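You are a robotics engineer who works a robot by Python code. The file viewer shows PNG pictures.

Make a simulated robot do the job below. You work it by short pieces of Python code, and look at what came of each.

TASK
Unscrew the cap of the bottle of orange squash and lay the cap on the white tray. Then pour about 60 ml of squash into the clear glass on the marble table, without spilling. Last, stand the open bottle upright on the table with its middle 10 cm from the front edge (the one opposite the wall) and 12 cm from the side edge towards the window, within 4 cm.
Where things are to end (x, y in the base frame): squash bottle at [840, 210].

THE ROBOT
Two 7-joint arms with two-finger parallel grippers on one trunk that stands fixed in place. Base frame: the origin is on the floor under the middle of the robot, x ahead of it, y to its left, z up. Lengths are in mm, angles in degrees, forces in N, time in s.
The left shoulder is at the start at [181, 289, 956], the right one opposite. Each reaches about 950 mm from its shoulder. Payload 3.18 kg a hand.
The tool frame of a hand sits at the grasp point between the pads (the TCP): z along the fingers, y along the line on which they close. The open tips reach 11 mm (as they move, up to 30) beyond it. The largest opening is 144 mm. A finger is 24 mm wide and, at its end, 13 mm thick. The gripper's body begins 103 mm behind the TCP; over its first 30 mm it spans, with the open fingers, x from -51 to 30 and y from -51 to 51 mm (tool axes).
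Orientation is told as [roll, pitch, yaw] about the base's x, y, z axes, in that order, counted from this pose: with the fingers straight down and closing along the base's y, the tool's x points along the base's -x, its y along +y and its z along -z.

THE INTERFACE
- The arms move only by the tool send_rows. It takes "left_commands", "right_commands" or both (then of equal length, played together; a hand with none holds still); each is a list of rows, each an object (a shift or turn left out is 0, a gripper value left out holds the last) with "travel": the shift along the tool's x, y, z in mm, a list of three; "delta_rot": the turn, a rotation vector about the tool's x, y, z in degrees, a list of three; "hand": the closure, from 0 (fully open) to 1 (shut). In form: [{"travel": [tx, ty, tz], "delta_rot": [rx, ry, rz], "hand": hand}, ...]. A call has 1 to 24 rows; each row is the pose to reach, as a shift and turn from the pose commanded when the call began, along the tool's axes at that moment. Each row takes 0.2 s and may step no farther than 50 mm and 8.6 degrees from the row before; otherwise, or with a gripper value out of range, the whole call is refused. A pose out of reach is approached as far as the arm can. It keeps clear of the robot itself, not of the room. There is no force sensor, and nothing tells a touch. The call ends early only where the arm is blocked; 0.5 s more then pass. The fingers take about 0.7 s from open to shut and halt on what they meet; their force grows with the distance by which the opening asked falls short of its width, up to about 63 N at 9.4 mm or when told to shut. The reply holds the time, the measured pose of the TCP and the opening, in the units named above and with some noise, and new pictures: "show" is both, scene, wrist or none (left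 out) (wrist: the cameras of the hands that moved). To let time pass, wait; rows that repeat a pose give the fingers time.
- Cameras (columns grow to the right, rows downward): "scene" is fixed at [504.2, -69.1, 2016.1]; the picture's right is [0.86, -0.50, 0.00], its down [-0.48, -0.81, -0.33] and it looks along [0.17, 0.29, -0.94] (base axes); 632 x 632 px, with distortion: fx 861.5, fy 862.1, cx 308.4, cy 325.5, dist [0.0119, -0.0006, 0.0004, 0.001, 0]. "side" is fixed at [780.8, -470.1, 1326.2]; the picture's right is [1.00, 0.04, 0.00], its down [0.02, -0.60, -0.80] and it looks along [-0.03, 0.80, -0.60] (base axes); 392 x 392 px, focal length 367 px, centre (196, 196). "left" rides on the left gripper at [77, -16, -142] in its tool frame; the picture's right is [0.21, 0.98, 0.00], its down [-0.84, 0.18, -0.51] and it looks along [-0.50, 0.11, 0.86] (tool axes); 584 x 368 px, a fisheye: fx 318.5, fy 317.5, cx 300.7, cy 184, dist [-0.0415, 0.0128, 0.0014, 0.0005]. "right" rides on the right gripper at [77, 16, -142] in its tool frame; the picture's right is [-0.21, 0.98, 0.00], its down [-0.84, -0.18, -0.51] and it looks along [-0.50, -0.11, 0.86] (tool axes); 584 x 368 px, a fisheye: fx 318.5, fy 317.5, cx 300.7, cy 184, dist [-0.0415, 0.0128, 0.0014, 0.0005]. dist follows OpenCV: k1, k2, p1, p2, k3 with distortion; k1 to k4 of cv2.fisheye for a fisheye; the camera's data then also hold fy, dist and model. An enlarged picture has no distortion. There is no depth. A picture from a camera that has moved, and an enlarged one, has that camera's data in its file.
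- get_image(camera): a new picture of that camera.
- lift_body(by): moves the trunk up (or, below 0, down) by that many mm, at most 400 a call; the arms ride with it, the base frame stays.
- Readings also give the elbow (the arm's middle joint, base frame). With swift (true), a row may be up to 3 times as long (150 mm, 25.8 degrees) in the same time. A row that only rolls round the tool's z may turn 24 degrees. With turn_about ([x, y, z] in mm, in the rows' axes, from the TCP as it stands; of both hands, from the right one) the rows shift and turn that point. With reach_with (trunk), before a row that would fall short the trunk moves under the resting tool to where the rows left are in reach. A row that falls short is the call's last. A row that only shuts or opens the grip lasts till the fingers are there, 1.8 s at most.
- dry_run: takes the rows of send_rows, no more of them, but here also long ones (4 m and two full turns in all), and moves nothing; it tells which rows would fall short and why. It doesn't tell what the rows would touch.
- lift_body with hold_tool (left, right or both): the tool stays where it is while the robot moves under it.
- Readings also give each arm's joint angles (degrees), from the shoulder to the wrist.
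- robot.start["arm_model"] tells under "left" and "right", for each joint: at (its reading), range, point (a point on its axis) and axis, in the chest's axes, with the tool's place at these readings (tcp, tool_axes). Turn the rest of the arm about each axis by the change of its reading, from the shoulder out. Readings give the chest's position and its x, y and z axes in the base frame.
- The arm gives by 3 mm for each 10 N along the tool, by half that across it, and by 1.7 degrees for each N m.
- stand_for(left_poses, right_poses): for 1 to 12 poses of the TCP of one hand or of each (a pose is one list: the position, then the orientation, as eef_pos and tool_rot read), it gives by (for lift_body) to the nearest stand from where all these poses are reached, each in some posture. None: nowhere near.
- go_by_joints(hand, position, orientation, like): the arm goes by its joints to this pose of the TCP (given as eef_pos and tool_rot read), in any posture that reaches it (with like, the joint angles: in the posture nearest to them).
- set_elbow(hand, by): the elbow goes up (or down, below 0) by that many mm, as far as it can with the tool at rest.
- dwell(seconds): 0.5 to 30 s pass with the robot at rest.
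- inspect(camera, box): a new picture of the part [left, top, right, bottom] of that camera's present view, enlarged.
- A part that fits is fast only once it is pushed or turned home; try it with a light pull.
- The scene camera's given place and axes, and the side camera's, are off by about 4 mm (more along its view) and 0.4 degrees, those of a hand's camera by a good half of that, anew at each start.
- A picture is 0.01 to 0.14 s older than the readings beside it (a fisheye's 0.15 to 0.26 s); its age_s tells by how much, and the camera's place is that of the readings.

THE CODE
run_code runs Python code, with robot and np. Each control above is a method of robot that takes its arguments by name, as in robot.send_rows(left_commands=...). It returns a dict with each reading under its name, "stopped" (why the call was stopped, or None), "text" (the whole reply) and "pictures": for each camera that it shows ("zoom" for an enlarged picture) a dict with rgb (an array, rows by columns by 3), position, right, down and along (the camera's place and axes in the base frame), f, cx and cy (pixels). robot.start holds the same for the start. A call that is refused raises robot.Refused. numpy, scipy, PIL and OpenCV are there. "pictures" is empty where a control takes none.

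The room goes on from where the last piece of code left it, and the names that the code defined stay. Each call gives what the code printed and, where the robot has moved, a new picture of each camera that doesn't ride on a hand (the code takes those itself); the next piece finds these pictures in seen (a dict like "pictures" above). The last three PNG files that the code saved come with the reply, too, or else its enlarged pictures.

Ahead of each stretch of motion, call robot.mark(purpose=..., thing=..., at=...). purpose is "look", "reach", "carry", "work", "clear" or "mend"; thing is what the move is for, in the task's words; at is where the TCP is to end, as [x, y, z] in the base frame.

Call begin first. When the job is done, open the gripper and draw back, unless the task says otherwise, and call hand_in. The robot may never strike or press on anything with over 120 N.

Request:
begin()

```text
The code runs in /workdir/runs/start0.
time: 0.0
left_eef_pos: [378.1, 428.8, 865.7]
left_tool_rot: [0.0, -0.1, 0.2]
left_gripper_width: 143.8
left_joint angles: [72.4, 136.1, -17.5, 141.7, 157.5, -88.2, 51.1]
left_elbow: [69.6, 549.0, 1190.6]
right_eef_pos: [495.0, -16.1, 904.6]
right_tool_rot: [-0.1, 0.1, 0.0]
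right_gripper_width: 143.6
right_joint angles: [155.3, 14.8, -82.4, 108.4, -101.4, 116.5, -122.4]
right_elbow: [504.0, -352.8, 1113.3]
trunk travel left (down, up): [-50.0, 319.0]
chest position: [165.2, 1.2, 969.8]
chest axes: [[0.7634, 0.0003, -0.6459], [-0.0004, 1.0, 0.0], [0.6459, 0.0003, 0.7634]]
at 0 s; pictures: scene, side
```

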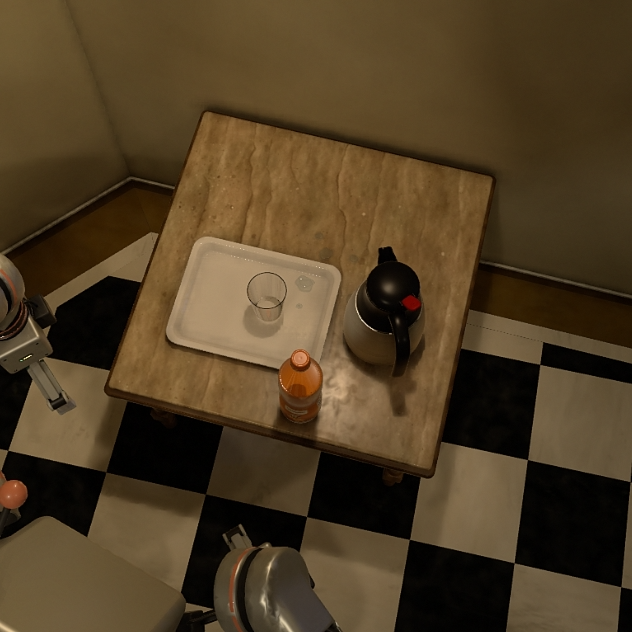

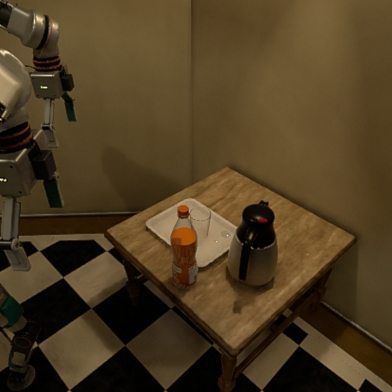

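```python
print(robot.start.keys())
print(robot.start['text'])
import json
print(robot.start['arm_model'])
for k,v in robot.start['pictures'].items():
    print(k,{a:b for a,b in v.items() if a!='rgb'})
from PIL import Image
r=robot.inspect(camera='scene',box=[230,230,440,440]); Image.fromarray(r['pictures']['zoom']['rgb']).save('z1.png'); print({a:b for a,b in r['pictures']['zoom'].items() if a!='rgb'}, r['pictures']['zoom']['rgb'].shape); Z1=r['pictures']['zoom']
r=robot.inspect(camera='side',box=[140,170,290,320]); Image.fromarray(r['pictures']['zoom']['rgb']).save('z2.png'); print({a:b for a,b in r['pictures']['zoom'].items() if a!='rgb'}); Z2=r['pictures']['zoom']
print(r['text'])
```

```text
dict_keys(['stopped', 'text', 'time', 'left_eef_pos', 'left_tool_rot', 'left_gripper_width', 'left_joint angles', 'left_elbow', 'right_eef_pos', 'right_tool_rot', 'right_gripper_width', 'right_joint angles', 'right_elbow', 'trunk travel left (down, up)', 'chest position', 'chest axes', 'pictures', 'arm_model'])
time: 0.0
left_eef_pos: [378.1, 428.8, 865.7]
left_tool_rot: [0.0, -0.1, 0.2]
left_gripper_width: 143.8
left_joint angles: [72.4, 136.1, -17.5, 141.7, 157.5, -88.2, 51.1]
left_elbow: [69.6, 549.0, 1190.6]
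right_eef_pos: [495.0, -16.1, 904.6]
right_tool_rot: [-0.1, 0.1, 0.0]
right_gripper_width: 143.6
right_joint angles: [155.3, 14.8, -82.4, 108.4, -101.4, 116.5, -122.4]
right_elbow: [504.0, -352.8, 1113.3]
trunk travel left (down, up): [-50.0, 319.0]
chest position: [165.2, 1.2, 969.8]
chest axes: [[0.7634, 0.0003, -0.6459], [-0.0004, 1.0, 0.0], [0.6459, 0.0003, 0.7634]]
{'left': {'at': [72.45, 136.14, -17.53, 141.69, 157.45, -88.24, 51.09], 'range': [[-66.0, 170.0], [-23.0, 147.0], [-147.0, 147.0], [2.0, 144.0], [-164.0, 164.0], [-164.0, 164.0], [-172.0, 172.0]], 'point': [[20.0, 215.6, 0.0], [20.0, 288.6, 0.0], [-55.1, 364.3, 23.8], [-215.0, 547.6, 105.6], [-125.9, 522.4, 168.7], [66.2, 428.9, 249.5], [101.8, 428.9, 207.5]], 'axis': [[0.0, -1.0, 0.0], [0.3016, 0.0, 0.9534], [0.6874, -0.693, -0.2175], [0.5392, 0.6875, -0.4865], [-0.841, 0.4092, -0.3539], [-0.8372, -0.5444, -0.0532], [-0.646, 0.0001, 0.7633]], 'slides': [False, False, False, False, False, False, False], 'tcp': [228.4, 428.9, 57.9], 'tool_axes': [[-0.7633, -0.0008, -0.646], [-0.0006, 1.0, -0.0006], [0.646, -0.0001, -0.7633]]}, 'right': {'at': [155.29, 14.78, -82.45, 108.44, -101.42, 116.5, -122.42], 'range': [[-66.0, 170.0], [-23.0, 147.0], [-147.0, 147.0], [2.0, 144.0], [-164.0, 164.0], [-164.0, 164.0], [-172.0, 172.0]], 'point': [[20.0, -215.6, 0.0], [20.0, -288.6, 0.0], [64.1, -316.4, 95.9], [166.7, -351.5, 328.6], [163.4, -243.1, 356.7], [131.2, -16.9, 354.9], [166.7, -16.9, 312.9]], 'axis': [[0.0, -1.0, 0.0], [0.9084, 0.0, -0.418], [0.4042, -0.2552, 0.8784], [-0.9146, -0.1271, 0.3839], [-0.1408, 0.99, -0.0077], [-0.2354, 0.4651, -0.8534], [0.6454, 0.0006, -0.7638]], 'slides': [False, False, False, False, False, False, False], 'tcp': [293.2, -16.8, 163.2], 'tool_axes': [[-0.7638, 0.0008, -0.6454], [0.0002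, 1.0, 0.0009], [0.6454, 0.0006, -0.7638]]}}
scene {'position': array([ 504.2,  -69.1, 2016.1]), 'right': array([ 0.8633, -0.5047,  0.    ]), 'down': array([-0.4762, -0.8145, -0.3315]), 'along': array([ 0.1673,  0.2862, -0.9435]), 'f': 861.5, 'cx': 308.4, 'cy': 325.5, 'fy': 862.1, 'dist': array([ 0.0119, -0.0006,  0.0004,  0.001 ,  0.    ]), 'model': 'radial', 'age_s': 0.1}
right {'position': array([4.1980e+02, 6.0000e-01, 1.0466e+03]), 'right': array([ 2.089e-01,  9.779e-01, -3.000e-04]), 'down': array([ 0.8426, -0.1799,  0.5076]), 'along': array([ 0.4963, -0.1062, -0.8616]), 'f': 318.5, 'cx': 300.7, 'cy': 184.0, 'fy': 317.5, 'dist': array([-0.0415,  0.0128,  0.0014,  0.0005]), 'model': 'fisheye', 'age_s': 0.222}
left {'position': array([ 300. ,  410.5, 1007.5]), 'right': array([-2.100e-01,  9.777e-01, -2.000e-04]), 'down': array([0.8429, 0.1812, 0.5068]), 'along': array([ 0.4955,  0.1062, -0.8621]), 'f': 318.5, 'cx': 300.7, 'cy': 184.0, 'fy': 317.5, 'dist': array([-0.0415,  0.0128,  0.0014,  0.0005]), 'model': 'fisheye', 'age_s': 0.236}
side {'position': array([ 780.8, -470.1, 1326.2]), 'right': array([0.9992, 0.04  , 0.    ]), 'down': array([ 0.024 , -0.5993, -0.8001]), 'along': array([-0.032 ,  0.7995, -0.5998]), 'f': 366.8, 'cx': 196.0, 'cy': 196.0, 'age_s': 0.078}
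{'position': array([ 504.2,  -69.1, 2016.1]), 'right': array([ 0.8633, -0.5047,  0.    ]), 'down': array([-0.4762, -0.8145, -0.3315]), 'along': array([ 0.1673,  0.2862, -0.9435]), 'f': 2593.8, 'cx': 235.9, 'cy': 287.4, 'age_s': 0.1} (632, 632, 3)
{'position': array([ 780.8, -470.1, 1326.2]), 'right': array([0.9992, 0.04  , 0.    ]), 'down': array([ 0.024 , -0.5993, -0.8001]), 'along': array([-0.032 ,  0.7995, -0.5998]), 'f': 958.6, 'cx': 146.3, 'cy': 67.9, 'age_s': 0.078}
2.61 times; it has an f, cx and cy of its own
at 0 s; pictures: z1.png, z2.png
```

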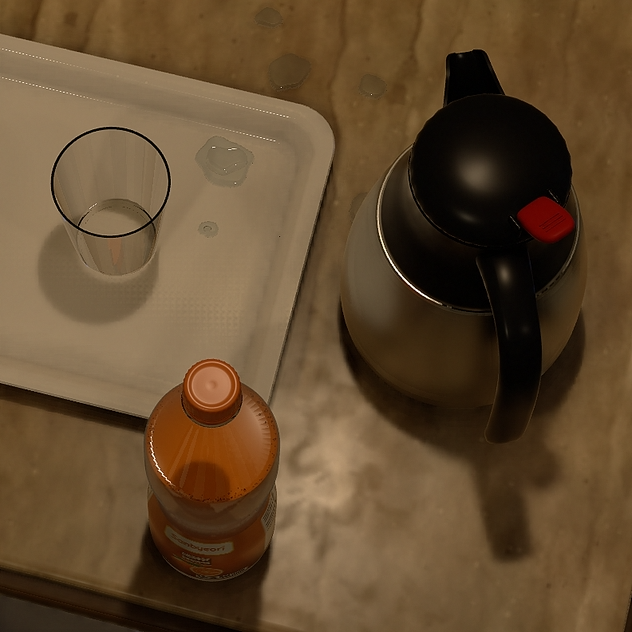

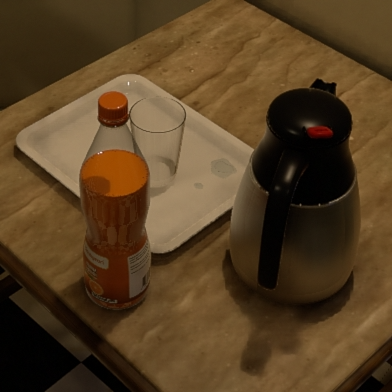

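```python
import cv2
from scipy.spatial.transform import Rotation as Rot
def ray(c,u,v):
    fx=c['f']; fy=c.get('fy',fx)
    K=np.array([[fx,0,c['cx']],[0,fy,c['cy']],[0,0,1.]])
    p=np.array([[[u,v]]],float)
    if c.get('model')=='fisheye': x,y=cv2.fisheye.undistortPoints(p,K,np.array(c['dist'],float))[0,0]
    elif c.get('model')=='radial': x,y=cv2.undistortPoints(p,K,np.array(c['dist'],float))[0,0]
    else: x,y=(u-c['cx'])/fx,(v-c['cy'])/fy
    d=x*np.array(c['right'])+y*np.array(c['down'])+np.array(c['along'])
    return np.array(c['position'],float),d/np.linalg.norm(d)
def proj(c,P):
    P=np.atleast_2d(np.array(P,float))-c['position']
    q=np.stack([P@c['right'],P@c['down'],P@c['along']],1)
    fx=c['f']; fy=c.get('fy',fx)
    K=np.array([[fx,0,c['cx']],[0,fy,c['cy']],[0,0,1.]])
    if c.get('model')=='fisheye': return cv2.fisheye.projectPoints(q[None],np.zeros(3),np.zeros(3),K,np.array(c['dist'],float))[0][0]
    d=np.array(c['dist'],float) if c.get('model')=='radial' else np.zeros(5)
    return cv2.projectPoints(q,np.zeros(3),np.zeros(3),K,d)[0][:,0]
def tri(*obs):
    A=np.zeros((3,3));b=np.zeros(3);R=[]
    for c,u,v in obs:
        o,d=ray(c,u,v);M=np.eye(3)-np.outer(d,d);A+=M;b+=M@o;R.append((o,M))
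    p=np.linalg.solve(A,b)
    return p.round(1),[round(float(np.linalg.norm(M@(p-o))),1) for o,M in R]
def onz(c,u,v,z):
    o,d=ray(c,u,v);return (o+d*(z-o[2])/d[2]).round(1)
def zoom(cam,box,name=None,up=1):
    z=robot.inspect(camera=cam,box=box)['pictures']['zoom']
    if name:
        im=Image.fromarray(z['rgb'])
        if up!=1: im=im.resize((im.width*up,im.height*up),Image.LANCZOS)
        im.save(name)
    return z
S=robot.start['pictures']['scene'];D=robot.start['pictures']['side']
print('cap top',tri((Z1,212,384),(Z2,113,101)))
print('glass rim',tri((Z1,111,183),(Z2,157,114)))
for a,b in [((105,392),(105,233)),((433,476),(232,352)),((495,178),(356,238)),((205,111),(228,167))]:
    print(tri((S,*a),(D,*b)))
Z3=zoom('side',[150,195,225,295],'z1.png',2); print(Z3['rgb'].shape)
Z4=zoom('scene',[240,330,345,435],'z2.png')
Z5=zoom('scene',[220,245,325,350],'z3.png')
```

```text
cap top (array([707.2, 290.1, 708.8]), [9.5, 9.5])
glass rim (array([745.9, 481. , 534.5]), [11.1, 11.1])
(array([395.2, 504.9, 409.8]), [13.7, 13.7])
(array([843.6,  45.8, 436. ]), [9.8, 9.8])
(array([1295.4,  497. ,  429.4]), [11.1, 11.1])
(array([855.8, 950.5, 424.8]), [14.8, 14.8])
(392, 392, 3)
at 0 s; pictures: z1.png, z2.png, z3.png
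```

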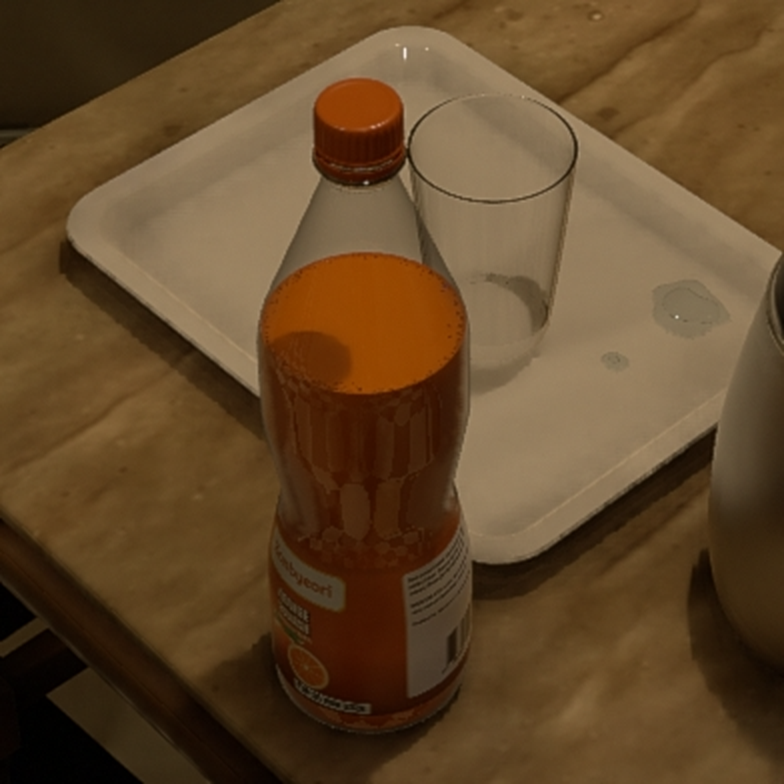

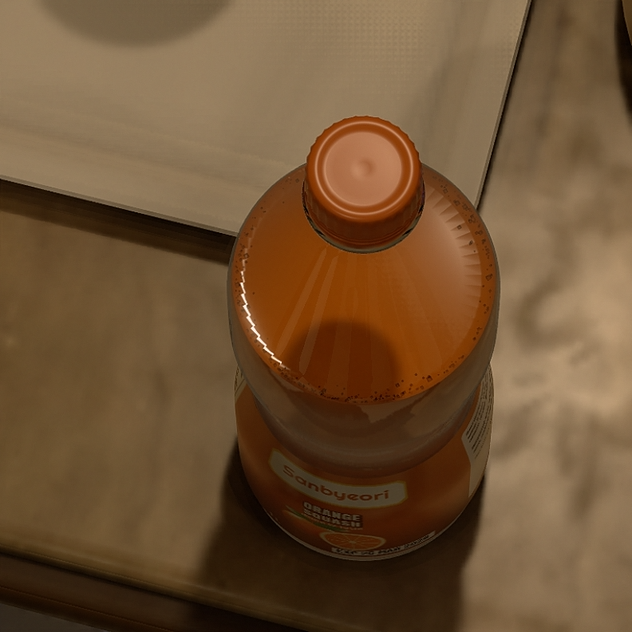

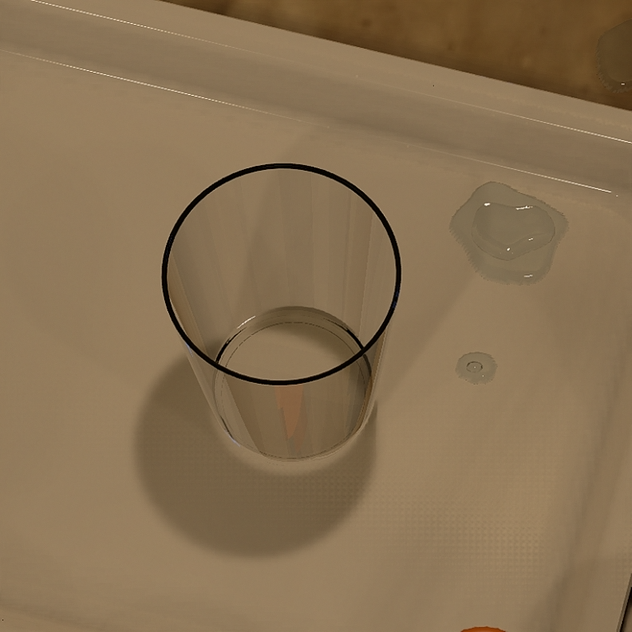

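```python
R0=robot.get_image(camera='right')['pictures']['right'];L0=robot.get_image(camera='left')['pictures']['left']
Image.fromarray(R0['rgb']).resize((1168,736),Image.LANCZOS).save('z1.png');Image.fromarray(L0['rgb']).resize((1168,736),Image.LANCZOS).save('z2.png')
Image.fromarray(D['rgb']).resize((1176,1176),Image.LANCZOS).save('z3.png')
print(proj(R0,[707,290,709]),proj(L0,[707,290,709]))
```

```text
[[521.47034839 195.90880747]] [[171.21086804 291.94564491]]
at 0 s; pictures: z1.png, z2.png, z3.png
```

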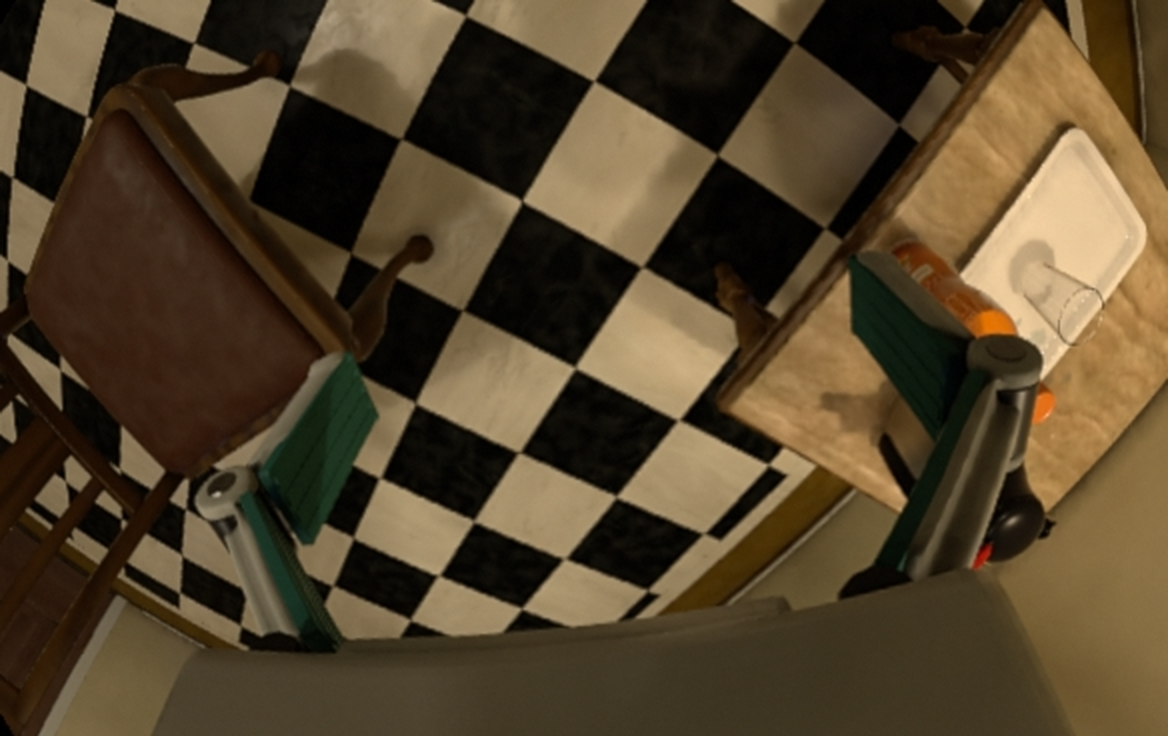

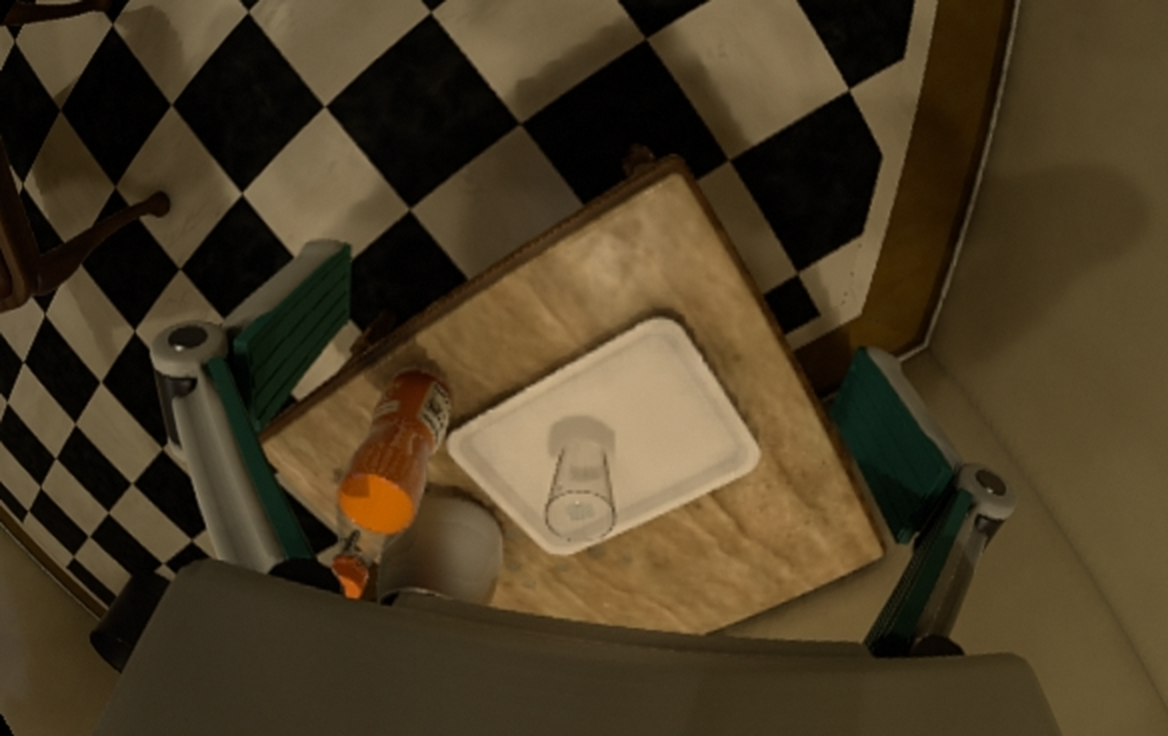

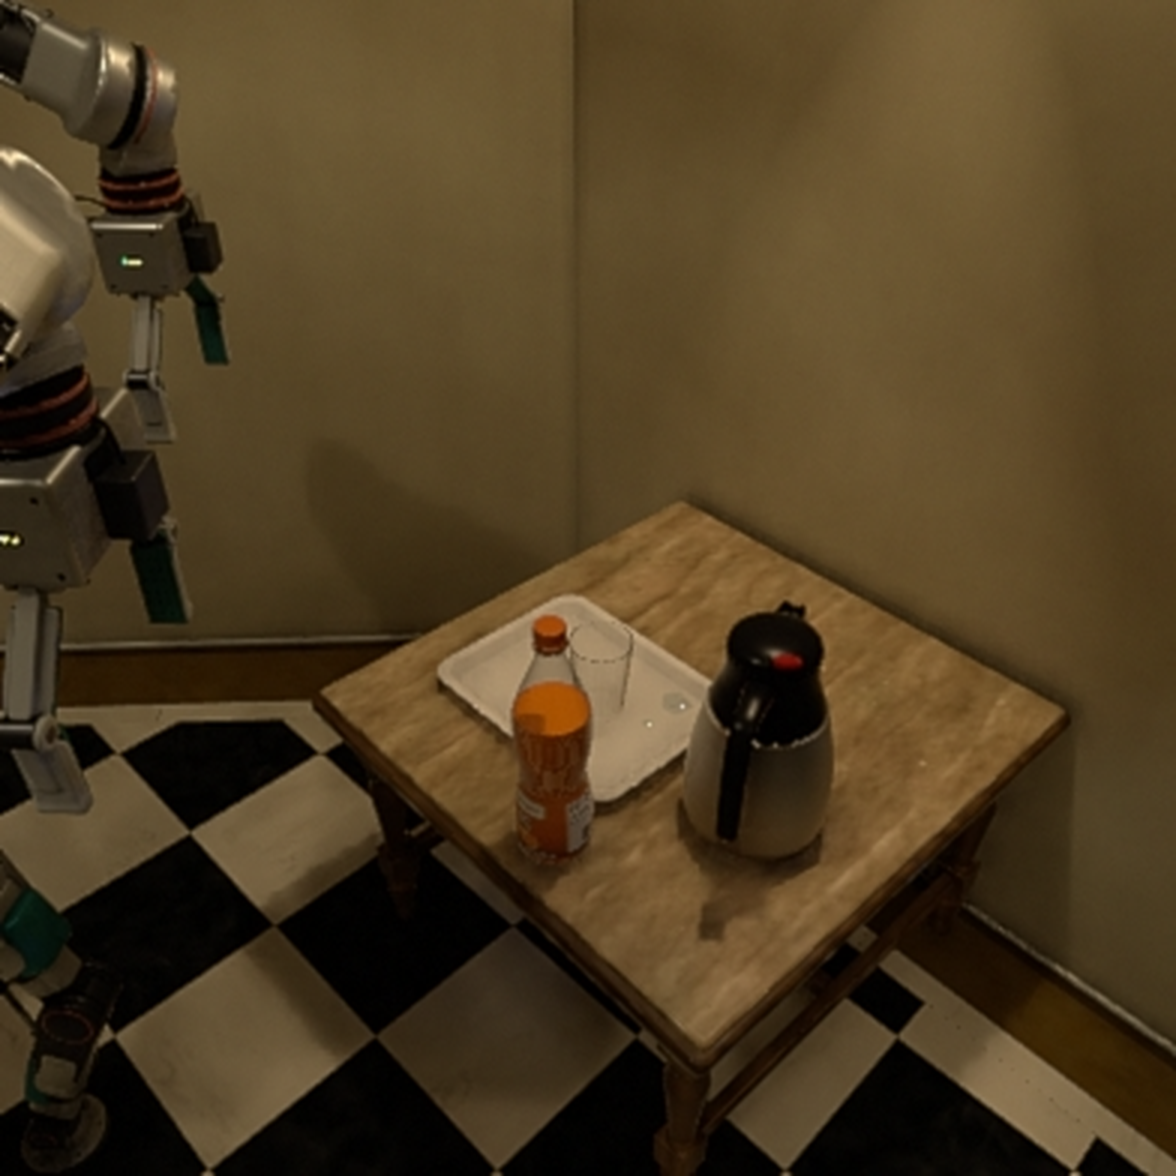

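```python
from scipy import ndimage as ndi
def saddles(c,name):
    g=cv2.cvtColor(c['rgb'],cv2.COLOR_RGB2GRAY).astype(np.float32)
    s=2.0
    gxx=ndi.gaussian_filter(g,s,order=(0,2));gyy=ndi.gaussian_filter(g,s,order=(2,0));gxy=ndi.gaussian_filter(g,s,order=(1,1))
    r=gxy**2-gxx*gyy
    m=(r==ndi.maximum_filter(r,9))&(r>2.0)
    pts=np.argwhere(m)[:,::-1].astype(np.float32)
    out=[]
    for p in pts:
        if p[0]<8 or p[1]<8 or p[0]>g.shape[1]-8 or p[1]>g.shape[0]-8: continue
        q=cv2.cornerSubPix(g,p.reshape(1,1,2).copy(),(4,4),(-1,-1),(3,40,0.001))[0,0]
        # symmetry test
        a=np.linspace(0,2*np.pi,32,endpoint=False)
        v=ndi.map_coordinates(g,[q[1]+5*np.sin(a),q[0]+5*np.cos(a)],order=1)
        sym=np.abs(v[:16]-v[16:]).mean()/(np.ptp(v)+1)
        if sym<0.13 and np.ptp(v)>35 and v.min()<35: out.append(q)
    return np.array(out)
cams={'S':S,'D':D,'L':L0,'R':R0}
sad={}
for k,c in cams.items():
    sad[k]=saddles(c,k)
    print(k)
    for q in sad[k]: print('  ',q.round(1),onz(c,*q,0)[:2])
```

```text
S
   [ 22.1 359.5] [212.9 820. ]
   [539.7 364.3] [1297.9  171.3]
   [  7.9 450.2] [ 92.5 631.6]
   [527.5 459.6] [1137.4   -4.9]
   [105.9 472. ] [269.4 468.3]
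   [205.4 494. ] [446.3 305.7]
   [306.6 516.6] [623.2 142.8]
   [409.4 539.3] [799.8 -19.2]
   [514.2 562.8] [ 976.2 -181.5]
   [620.7 586.8] [1151.8 -343.2]
D
   [  8.4 160.2] [-605.6 1658.7]
   [ 38.7 250.6] [-62.1 808.4]
   [106.5 250.7] [278.8 821.7]
   [ 62.8 277.1] [115.7 643.8]
   [170.6 308.2] [633.5 493.3]
   [124.7 344.9] [470.2 316.4]
   [298.5 345.1] [1149.4  343. ]
L
   [322.6  19. ] [291.3 477. ]
   [424.2  44.5] [277.8 816.7]
   [85.4 52.1] [ 493.7 -357.4]
   [162.1  52.9] [480.2 -22.1]
   [29.7 54.6] [ 506.1 -691.5]
   [259.8  61.4] [466.7 314.2]
   [364.   79.7] [453.2 652.1]
   [57.4 93.1] [ 667.9 -516.7]
   [120.6  96.5] [ 654.8 -182.9]
   [204.6 104.4] [641.8 152.6]
   [ 89.6 134.1] [ 829.2 -343.9]
   [398.4 136.4] [616.7 829.5]
   [ 22.3 156.8] [1014.3 -835.3]
   [ 66.8 165.1] [1002.1 -504.1]
   [ 11.5 180.7] [1186.3 -993.6]
   [ 50.1 190.6] [1175.3 -662.4]
   [ 37.4 211.6] [1348.7 -821.9]
   [ 27.6 228.8] [1519.9 -980.3]
   [ 65.7 241.6] [1509.6 -649.2]
   [ 19.8 243.2] [ 1692.4 -1139.3]
   [242. 253.] [1275.1  357.9]
   [ 13.7 255.3] [ 1862.8 -1296. ]
   [ 53.8 256. ] [1681.8 -808.4]
   [ 44.3 267.9] [1852.3 -965.7]
   [ 95.5 269.8] [1670.9 -476.2]
   [ 36.5 278. ] [ 2023.4 -1123.7]
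   [ 81.2 281.4] [1841.7 -635.8]
R
   [96.6 21.3] [ 185.8 -716. ]
   [397.1  21.2] [482.1 309.4]
   [296.7  40.3] [495.2 -28.8]
   [12.9 42.3] [   40.2 -1224.4]
   [449.2  62.1] [644.2 485.5]
   [200.5  69.2] [ 509.  -365.9]
   [358.5  77.3] [657.3 146.7]
   [260.7 100.3] [ 670.8 -192. ]
   [412.3 113.9] [820.1 323.6]
   [175.3 126.3] [ 684.3 -528.5]
   [320.8 133.3] [834.1 -15.8]
   [231.1 154.9] [ 846.8 -353.6]
   [287.4 183.6] [1010.5 -177.6]
   [207.6 201.3] [1023.9 -517.1]
   [339.  209.9] [1173.9   -2.5]
   [259.3 226. ] [1186.9 -340.9]
   [383.9 232.2] [1337.   174.9]
   [189.7 238.7] [1200.  -680.9]
   [ 32.4 240.2] [ 1073.3 -1869.8]
   [307.9 248.1] [1350.7 -166. ]
   [236.8 260.4] [1364.6 -504.8]
   [351.7 266.6] [1514.4   11.6]
   [176.5 268.7] [1377.6 -843.7]
   [ 90.7 277.4] [ 1404.4 -1522.2]
   [282.2 279. ] [1526.8 -327.5]
   [219.2 287.5] [1540.4 -667.2]
   [166.2 292.5] [ 1554.  -1007.1]
   [323.8 295.2] [1694.9 -151. ]
   [ 89.4 296.1] [ 1579.8 -1687.4]
   [260.6 304. ] [1704.5 -492. ]
   [204.9 309.8] [1721.8 -833.2]
   [120.2 312.6] [ 1746.5 -1511.3]
at 0 s; pictures: none, as the robot has not moved
```

```python
from scipy.optimize import least_squares
def adj(c,p):
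    c2=dict(c);M=np.stack([c['right'],c['down'],c['along']],1)
    U,_,Vt=np.linalg.svd(M);M=U@Vt
    c2['position']=np.array(c['position'])+M@p[:3]
    M2=M@Rot.from_rotvec(np.radians(p[3:6])).as_matrix()
    c2['right'],c2['down'],c2['along']=M2.T
    return c2
o0=np.array([641.8,152.6]);e1=np.array([175,-161.5]);e2=np.array([161.5,175])
obs=[]
for k,c in cams.items():
    for q in sad[k]:
        w=onz(c,*q,0)[:2]
        ij=np.linalg.solve(np.stack([e1,e2],1),w-o0)
        if np.abs(ij-ij.round()).max()<0.25 and np.linalg.norm(w-o0)<1500 and not(k=='D' and q[1]<200) and not (k=='S' and q[1]<370) and not(k=='L' and q[0]>390) and not (k=='D' and q[1]<255): obs.append((k,ij.round(),q))
print(len(obs))
keys=list(cams)
sig={'S':[4,4,8,.4,.4,.4],'D':[4,4,8,.4,.4,.4],'L':[2.2,2.2,4,.22,.22,.22],'R':[2.2,2.2,4,.22,.22,.22]}
def res(x,det=False):
    g=x[:5];r=[]
    cs={k:adj(cams[k],x[5+6*i:11+6*i]) for i,k in enumerate(keys)}
    a=g[2];E=np.array([[np.cos(a),-np.sin(a)],[np.sin(a),np.cos(a)]])*[g[3],g[4]]
    for k,ij,q in obs:
        w=g[:2]+E@ij
        e=(proj(cs[k],[*w,0])[0]-q)
        if det: print(k,ij,e.round(2))
        r+=list(e/0.3)
    for i,k in enumerate(keys): r+=list(x[5+6*i:11+6*i]/sig[k])
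    r.append((g[3]-g[4])/0.5)
    return np.array(r)
x0=np.r_[o0,np.arctan2(e1[1],e1[0]),238,238,np.zeros(24)]
sol=least_squares(res,x0,loss='soft_l1',x_scale='jac')
res(sol.x,True);print(sol.x[:5]);print(sol.x[5:].reshape(4,6).round(2))
```

```text
59
S [-3. -0.] [-0.11  0.08]
S [2. 1.] [0.  0.1]
S [-2. -0.] [ 0.05 -0.08]
S [-1. -0.] [ 0.12 -0.02]
S [-0. -0.] [ 0.01 -0.09]
S [ 1. -0.] [0.03 0.06]
S [ 2. -0.] [-0.1  -0.01]
S [ 3. -0.] [ 0.02 -0.05]
D [-3.  0.] [0.07 0.  ]
D [-1.  1.] [-0.09 -0.  ]
D [-1.  0.] [0.01 0.03]
D [1. 2.] [ 0.   -0.01]
L [-2.  0.] [-0.13 -0.  ]
L [ 1. -2.] [-0.01 -0.13]
L [-0. -1.] [-0.03 -0.05]
L [ 2. -3.] [-0.    0.04]
L [-1.  0.] [0.05 0.09]
L [-2.  1.] [0.02 0.15]
L [ 2. -2.] [-0.15 -0.11]
L [ 1. -1.] [-0.03 -0.02]
L [0. 0.] [0.03 0.04]
L [ 2. -1.] [ 0.07 -0.08]
L [ 4. -2.] [-0.12 -0.  ]
L [ 3. -1.] [0.11 0.08]
L [ 5. -2.] [-0.11  0.1 ]
L [ 4. -1.] [-0.06  0.02]
L [ 5. -1.] [-0.04 -0.09]
L [ 6. -1.] [-0.01  0.04]
L [ 5. -0.] [ 0.04 -0.04]
L [ 6. -0.] [ 0.05 -0.05]
L [5. 1.] [ 0.1  -0.03]
L [6. 1.] [0.16 0.09]
R [ 1. -4.] [ 0.02 -0.19]
R [-1.  0.] [-0.08 -0.13]
R [ 0. -1.] [ 0.03 -0.03]
R [-1.  1.] [-0.04 -0.06]
R [ 1. -2.] [-0.15 -0.04]
R [0. 0.] [0.08 0.04]
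R [ 1. -1.] [0.26 0.01]
R [0. 1.] [-0.13  0.05]
R [ 2. -2.] [-0.09  0.07]
R [1. 0.] [ 0.07 -0.13]
R [ 2. -1.] [-0.02  0.11]
R [2. 0.] [-0.16 -0.04]
R [ 3. -1.] [ 0.06 -0.06]
R [2. 1.] [ 0.07 -0.06]
R [3. 0.] [-0.05  0.03]
R [2. 2.] [-0.12  0.11]
R [ 4. -1.] [0.23 0.05]
R [3. 1.] [ 0.21 -0.01]
R [4. 0.] [ 0.06 -0.07]
R [3. 2.] [-0.06  0.08]
R [ 5. -1.] [ 0.04 -0.02]
R [4. 1.] [-0.11  0.22]
R [5. 0.] [-0.04  0.15]
R [ 6. -1.] [0.06 0.1 ]
R [4. 2.] [-0.28 -0.22]
R [5. 1.] [0.08 0.17]
R [6. 0.] [ 0.06 -0.27]
[647.9978376  146.38775399  -0.74478916 239.54458906 239.35431376]
[[ 2.   -0.54  5.35  0.38  0.5  -0.05]
 [-0.36  0.85  1.63 -0.23  0.   -0.05]
 [-0.22  1.78 -0.95 -0.12 -0.27 -0.22]
 [-0.24 -1.67 -3.52  0.32 -0.1  -0.11]]
at 0 s; pictures: none, as the robot has not moved
```

```python
COR={n:sol.x[5+6*i:11+6*i] for i,n in enumerate(['scene','side','left','right'])}
def zoom(cam,box,name=None,up=1):
    z=robot.inspect(camera=cam,box=box)['pictures']['zoom']
    if name:
        im=Image.fromarray(z['rgb'])
        if up!=1: im=im.resize((im.width*up,im.height*up),Image.LANCZOS)
        im.save(name)
    return adj(z,COR[cam])
def pic(cam,name=None,up=1):
    z=robot.get_image(camera=cam)['pictures'][cam]
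    if name:
        im=Image.fromarray(z['rgb'])
        if up!=1: im=im.resize((im.width*up,im.height*up),Image.LANCZOS)
        im.save(name)
    return adj(z,COR[cam])
Sc=adj(S,COR['scene']);Dc=adj(D,COR['side']);Lc=adj(L0,COR['left']);Rc=adj(R0,COR['right'])
Z1c,Z4c,Z5c=[adj(z,COR['scene']) for z in (Z1,Z4,Z5)];Z2c,Z3c=[adj(z,COR['side']) for z in (Z2,Z3)]
print('cap top',tri((Z4c,364,166),(Z3c,359/2,105/2)))
print('glass rim',tri((Z5c,281.5,273.5),(Z3c,493/2,147/2)),tri((Z5c,281.5,273.5),(Z3c,493/2,147/2),(Lc,580/2,515/2)))
for a,b in [((106,390),(320/3,692/3)),((433,472),(700/3,1050/3)),((493,178),(1066/3,712/3)),((206,112),(683/3,502/3))]:
    print(tri((Sc,*a),(Dc,*b)))
print('liquid',tri((Z3c,364/2,323/2),(Lc,377/2,503/2)))
print('jug top',tri((Z1c,490,165),(Z2c,309,112)))
print('drop',tri((Z5c,475,367),(Z3c,615/2,360/2)))
ZL=zoom('left',[150,160,330,310],'z1.png',2)
ZR=zoom('right',[420,90,584,230],'z2.png',2)
```

```text
cap top (array([715.8, 289.7, 707.7]), [0.5, 0.5])
glass rim (array([756.5, 482.9, 529.1]), [0.9, 0.9]) (array([756.5, 482.8, 529.6]), [1.1, 0.7, 0.5])
(array([412.6, 501.6, 420.1]), [4.8, 4.8])
(array([857.5,  52.1, 433.3]), [0.8, 0.8])
(array([1308.3,  505.5,  420.2]), [0.8, 0.8])
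(array([866.6, 950.4, 418.5]), [1.8, 1.8])
liquid (array([716.3, 289.2, 607.3]), [0.4, 0.4])
jug top (array([923.6, 335. , 661.6]), [0.7, 0.7])
drop (array([812.3, 460.5, 426.2]), [0.9, 0.9])
at 0 s; pictures: z1.png, z2.png
```

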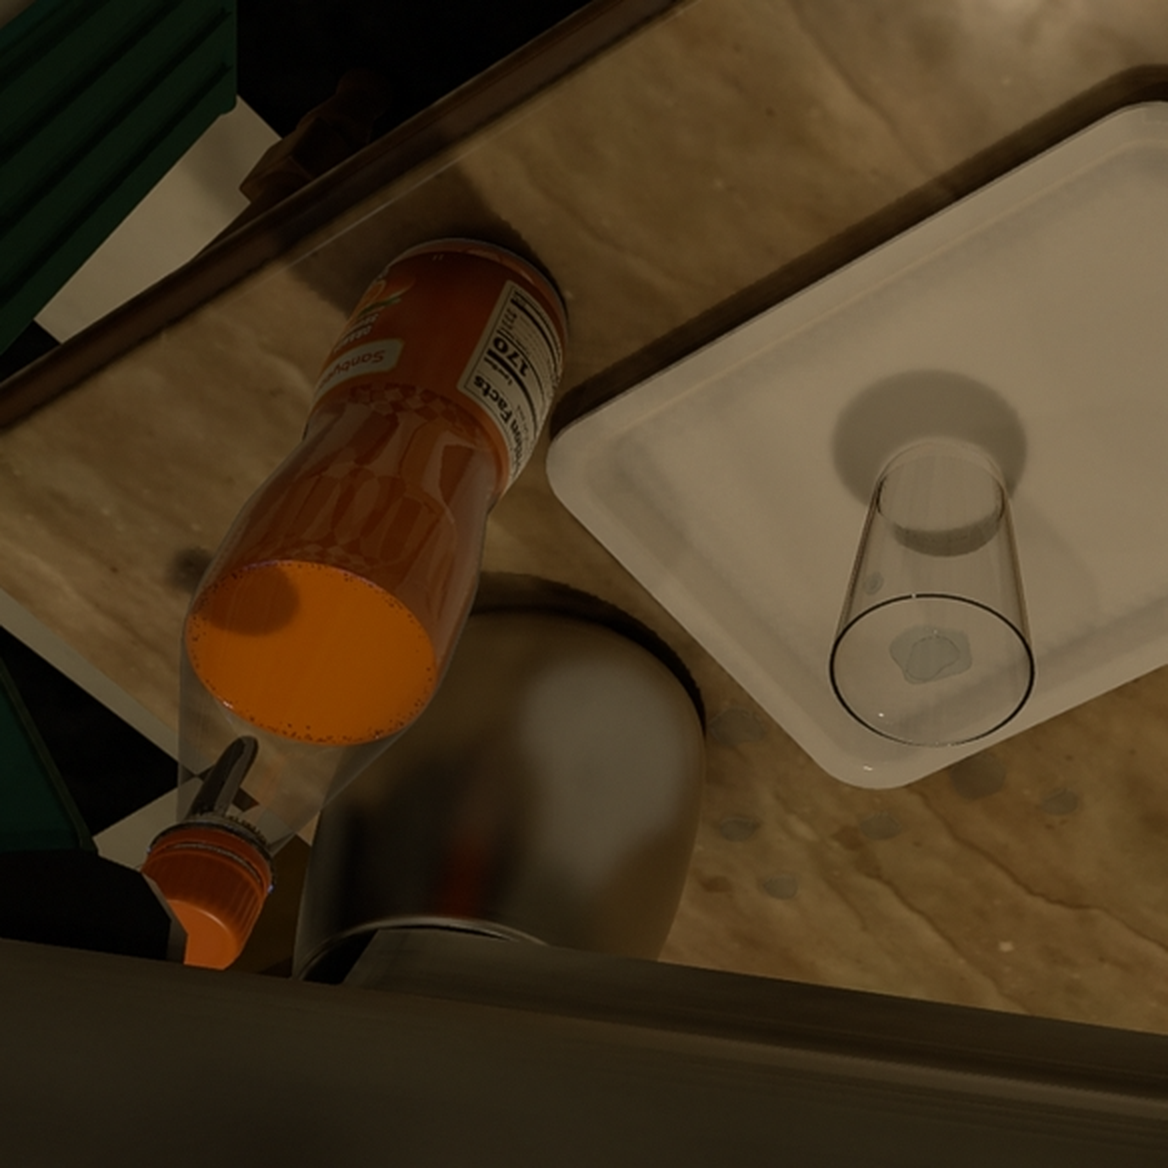

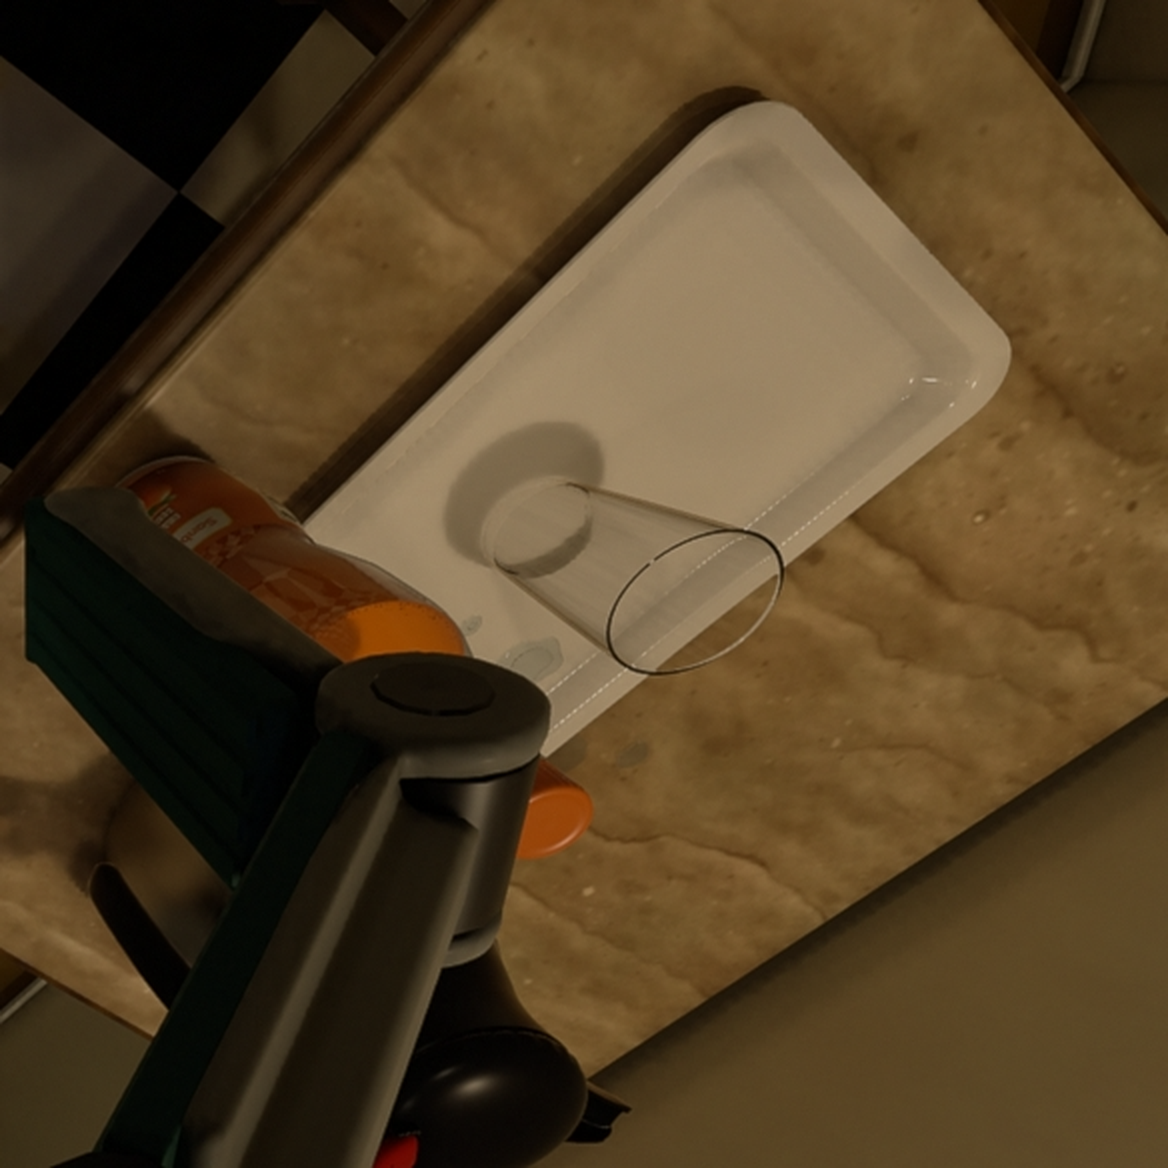

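```python
print('cap',tri((Z4c,364,166),(Z3c,359/2,105/2),(ZR,545/2,820/2)))
print('glass',tri((Z5c,281.5,273.5),(Z3c,493/2,147/2),(ZL,932/2,669/2),(ZR,696/2,601/2)))
print('table drops',tri((Z1c,288,71),(ZL,975/2,775/2)),tri((Z1c,372,85),(ZL,880/2,826/2)),tri((Z1c,268,16),(ZL,1060/2,802/2),(ZR,631/2,753/2)))
print('tray drop',tri((Z5c,475,367),(Z3c,615/2,360/2),(ZL,875/2,582/2),(ZR,472/2,625/2)))
print('handle tip',tri((Z1c,505,438),(Z2c,268,287),(ZR,103/2,870/2)))
print('handle top',tri((Z1c,518,330),(Z2c,279,195)))
ZA=zoom('side',[150,195,216,261],'z1.png',3)
ZB=zoom('side',[150,230,216,296],'z2.png',3)
ZC=zoom('side',[215,190,315,290],'z3.png',2)
```

```text
cap (array([715.7, 289.8, 708.8]), [0.8, 1.0, 1.4])
glass (array([756.3, 483.3, 531.3]), [1.7, 1.9, 1.1, 2.3])
table drops (array([914.3, 530.5, 429.5]), [0.9, 0.9]) (array([957.9, 494.2, 428.3]), [1.2, 1.2]) (array([923.9, 572.6, 427.9]), [0.8, 1.3, 0.6])
tray drop (array([813.4, 463.7, 425.5]), [3.5, 1.4, 3.0, 2.1])
handle tip (array([885.5, 230.3, 499.6]), [3.1, 1.4, 4.2])
handle top (array([893. , 253.8, 617. ]), [3.0, 3.0])
at 0 s; pictures: z1.png, z2.png, z3.png
```

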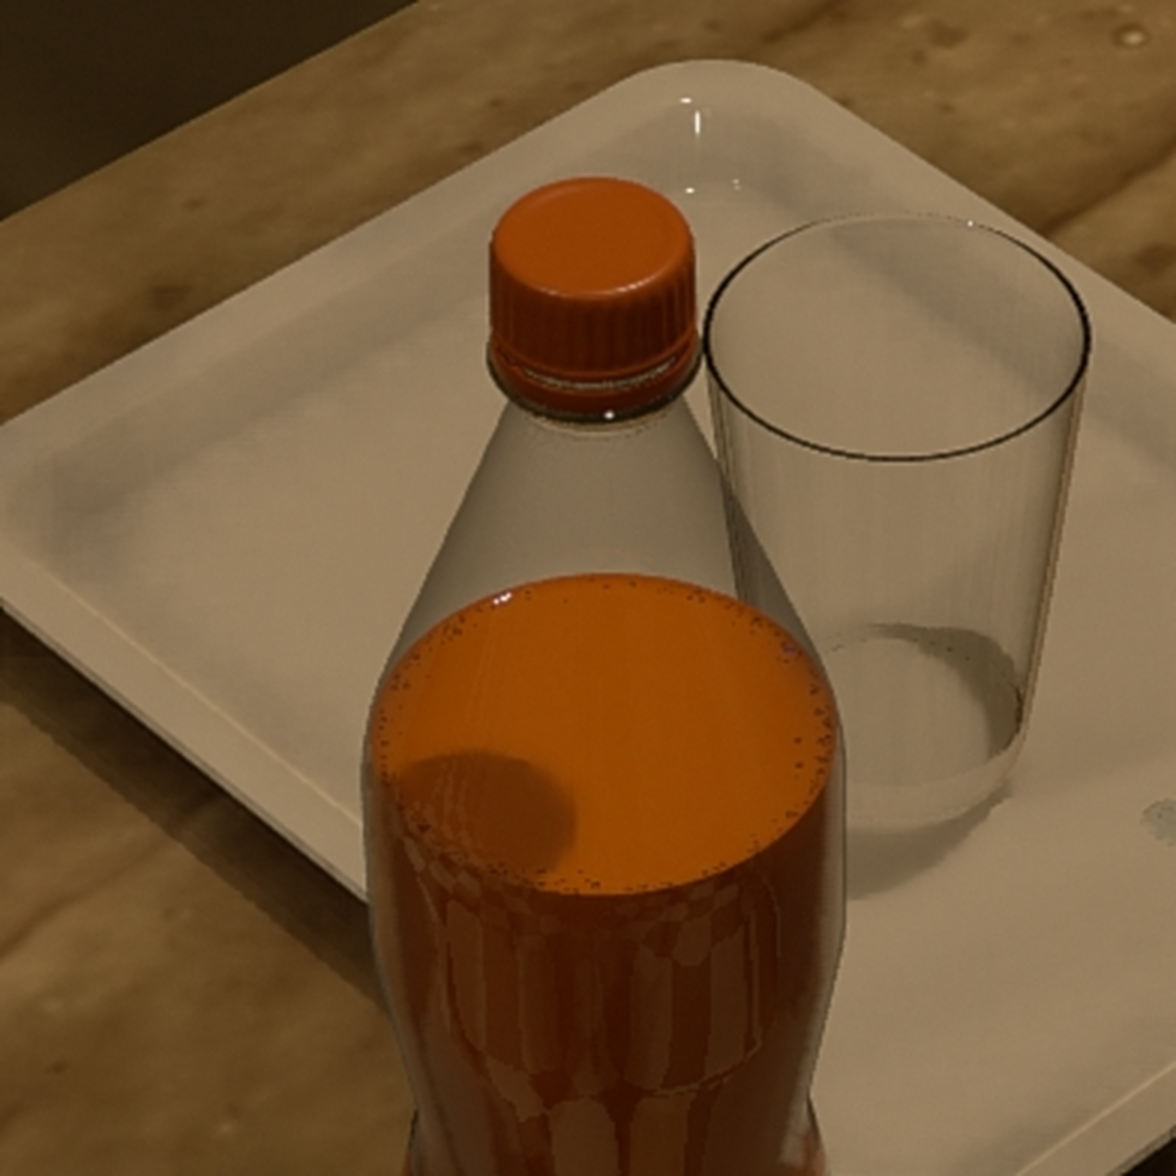

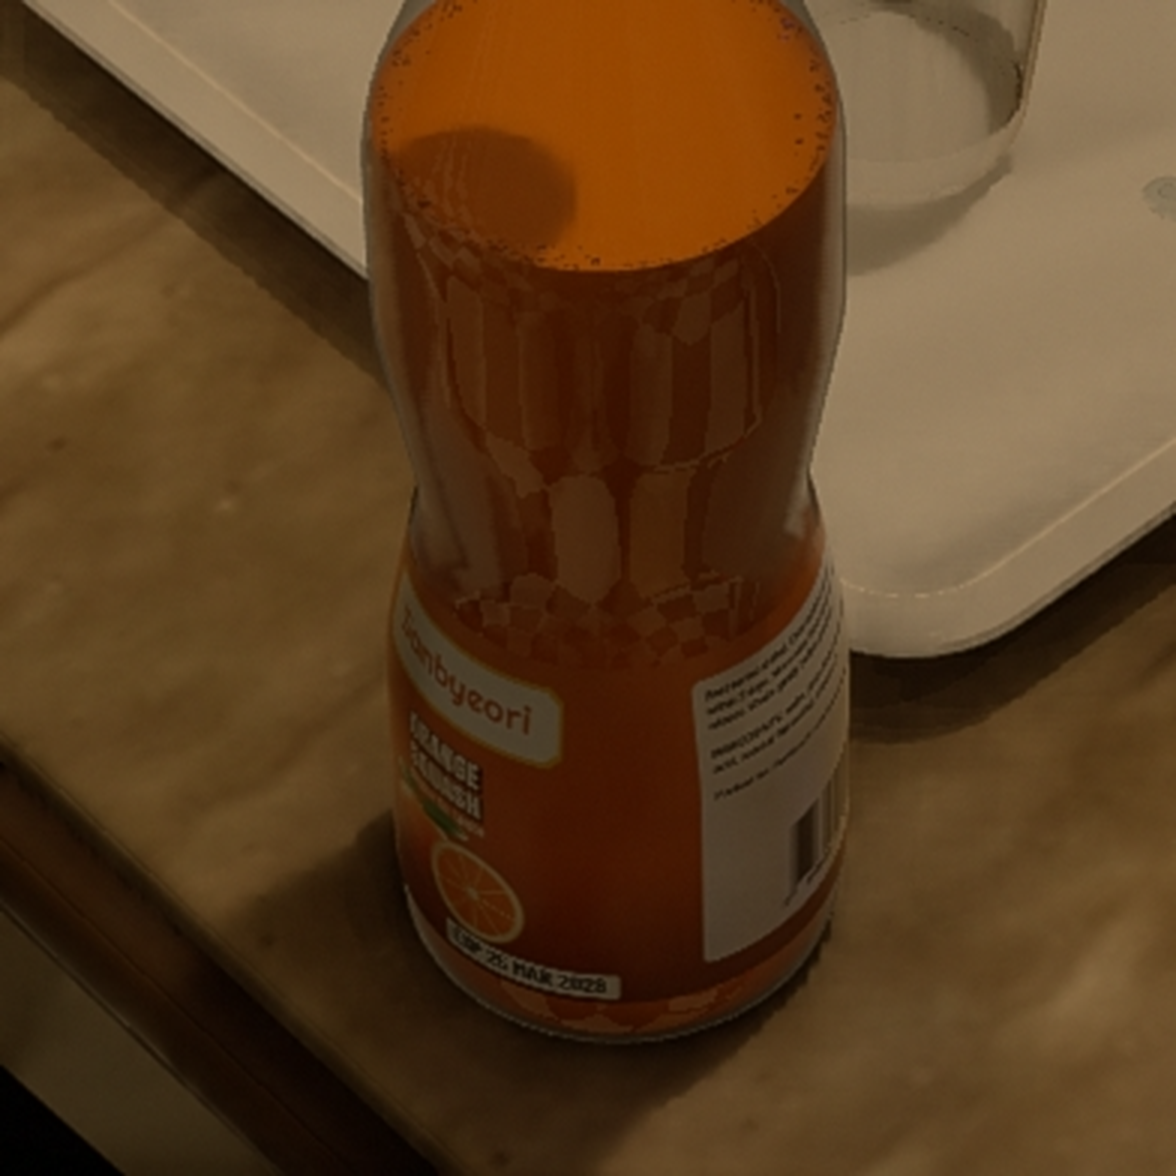

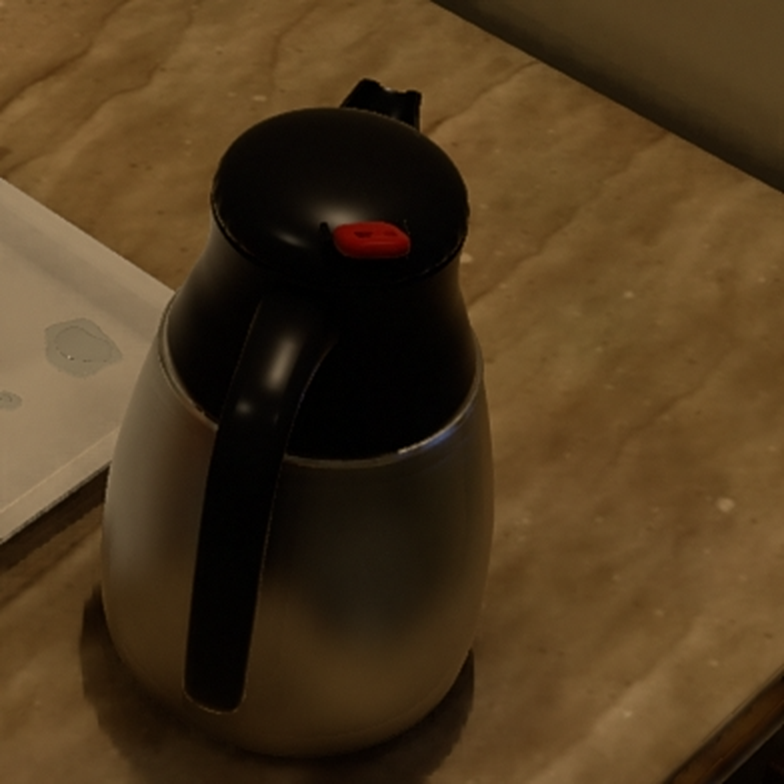

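```python
import matplotlib
matplotlib.use('Agg')
import matplotlib.pyplot as plt
sil={'Al':(ZA,3,[(512,402),(470,490),(430,580),(395,650),(370,710),(361,790),(368,900),(375,980),(395,1050),(414,1110)]),
'Ar':(ZA,3,[(682,395),(720,470),(770,560),(815,650),(838,710),(847,790),(846,900),(838,980),(822,1050),(809,1100)]),
'Bl':(ZB,3,[(414,486),(402,550),(389,630),(388,700),(393,780),(400,880),(420,950),(500,1015),(620,1043)]),
'Br':(ZB,3,[(809,476),(830,545),(848,620),(851,700),(850,800),(845,880),(820,950),(750,1015)]),
'Ll':(ZL,2,[(177,790),(180,680),(186,620),(215,560),(260,485),(304,437),(318,385),(350,320),(385,265),(460,238)]),
'Lr':(ZL,2,[(275,850),(330,805),(400,735),(440,680),(470,600),(490,512),(520,465),(550,400),(570,320)])}
B=np.array([716.0,289.6])
zs=np.arange(420,712,1.)
plt.figure(figsize=(12,7))
for k,(c,s,pts) in sil.items():
    ds=[]
    for u,v in pts:
        o,d=ray(c,(u+.5)/s-.5,(v+.5)/s-.5);P=o+np.outer((zs-o[2])/d[2],d)
        ds.append(np.linalg.norm(P[:,:2]-B,axis=1))
    plt.plot(zs,np.min(ds,0),label=k)
plt.ylim(0,50);plt.grid();plt.legend();plt.savefig('z1.png')
def circfit(obs,x0):
    def f(x):
        r=[]
        for c,s,pts in obs:
            for u,v in pts:
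                o,d=ray(c,(u+.5)/s-.5,(v+.5)/s-.5);P=o+d*(x[2]-o[2])/d[2]
                r.append(np.linalg.norm(P[:2]-x[:2])-x[3])
        return r
    s=least_squares(f,x0);return s.x.round(1),np.round(s.fun,1)
print('rim',circfit([(Z5c,1,[(164,273),(399,273),(282,165),(282,383)]),(ZA,3,[(706,340),(1088,340),(900,459),(900,214)]),(ZL,2,[(832,665),(1033,675),(935,595),(932,744)])],[756,483,530,35]))
print('liq',circfit([(ZA,3,[(372,735),(836,735),(604,574),(604,895)]),(ZL,2,[(188,640),(436,668),(300,561),(330,744)])],[716,290,607,38]))
print('gl base',circfit([(Z5c,1,[(294,461),(294,307),(213,385),(375,385)]),(ZL,2,[(940,438),(940,556),(874,497),(1008,497)]),(ZA,3,[(880,832),(880,624)])],[756,483,430,25]))
for nm,u,v in [('cap top front',594,300),('cap bottom front',594,380),('ring bottom',594,418)]:
    o,d=ray(ZA,u/3,v/3)
    for z in np.arange(720,660,-.25):
        P=o+d*(z-o[2])/d[2]
        if np.linalg.norm(P[:2]-B)<15.5: print(nm,z);break
print('cap dia',np.linalg.norm(onz(ZA,490/3,280/3,700)-onz(ZA,696/3,280/3,700)))
```

```text
Traceback (most recent call last):
  File "code8", line 2, in <module>
    import matplotlib
ModuleNotFoundError: No module named 'matplotlib'
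at 0 s; pictures: none, as the robot has not moved
```

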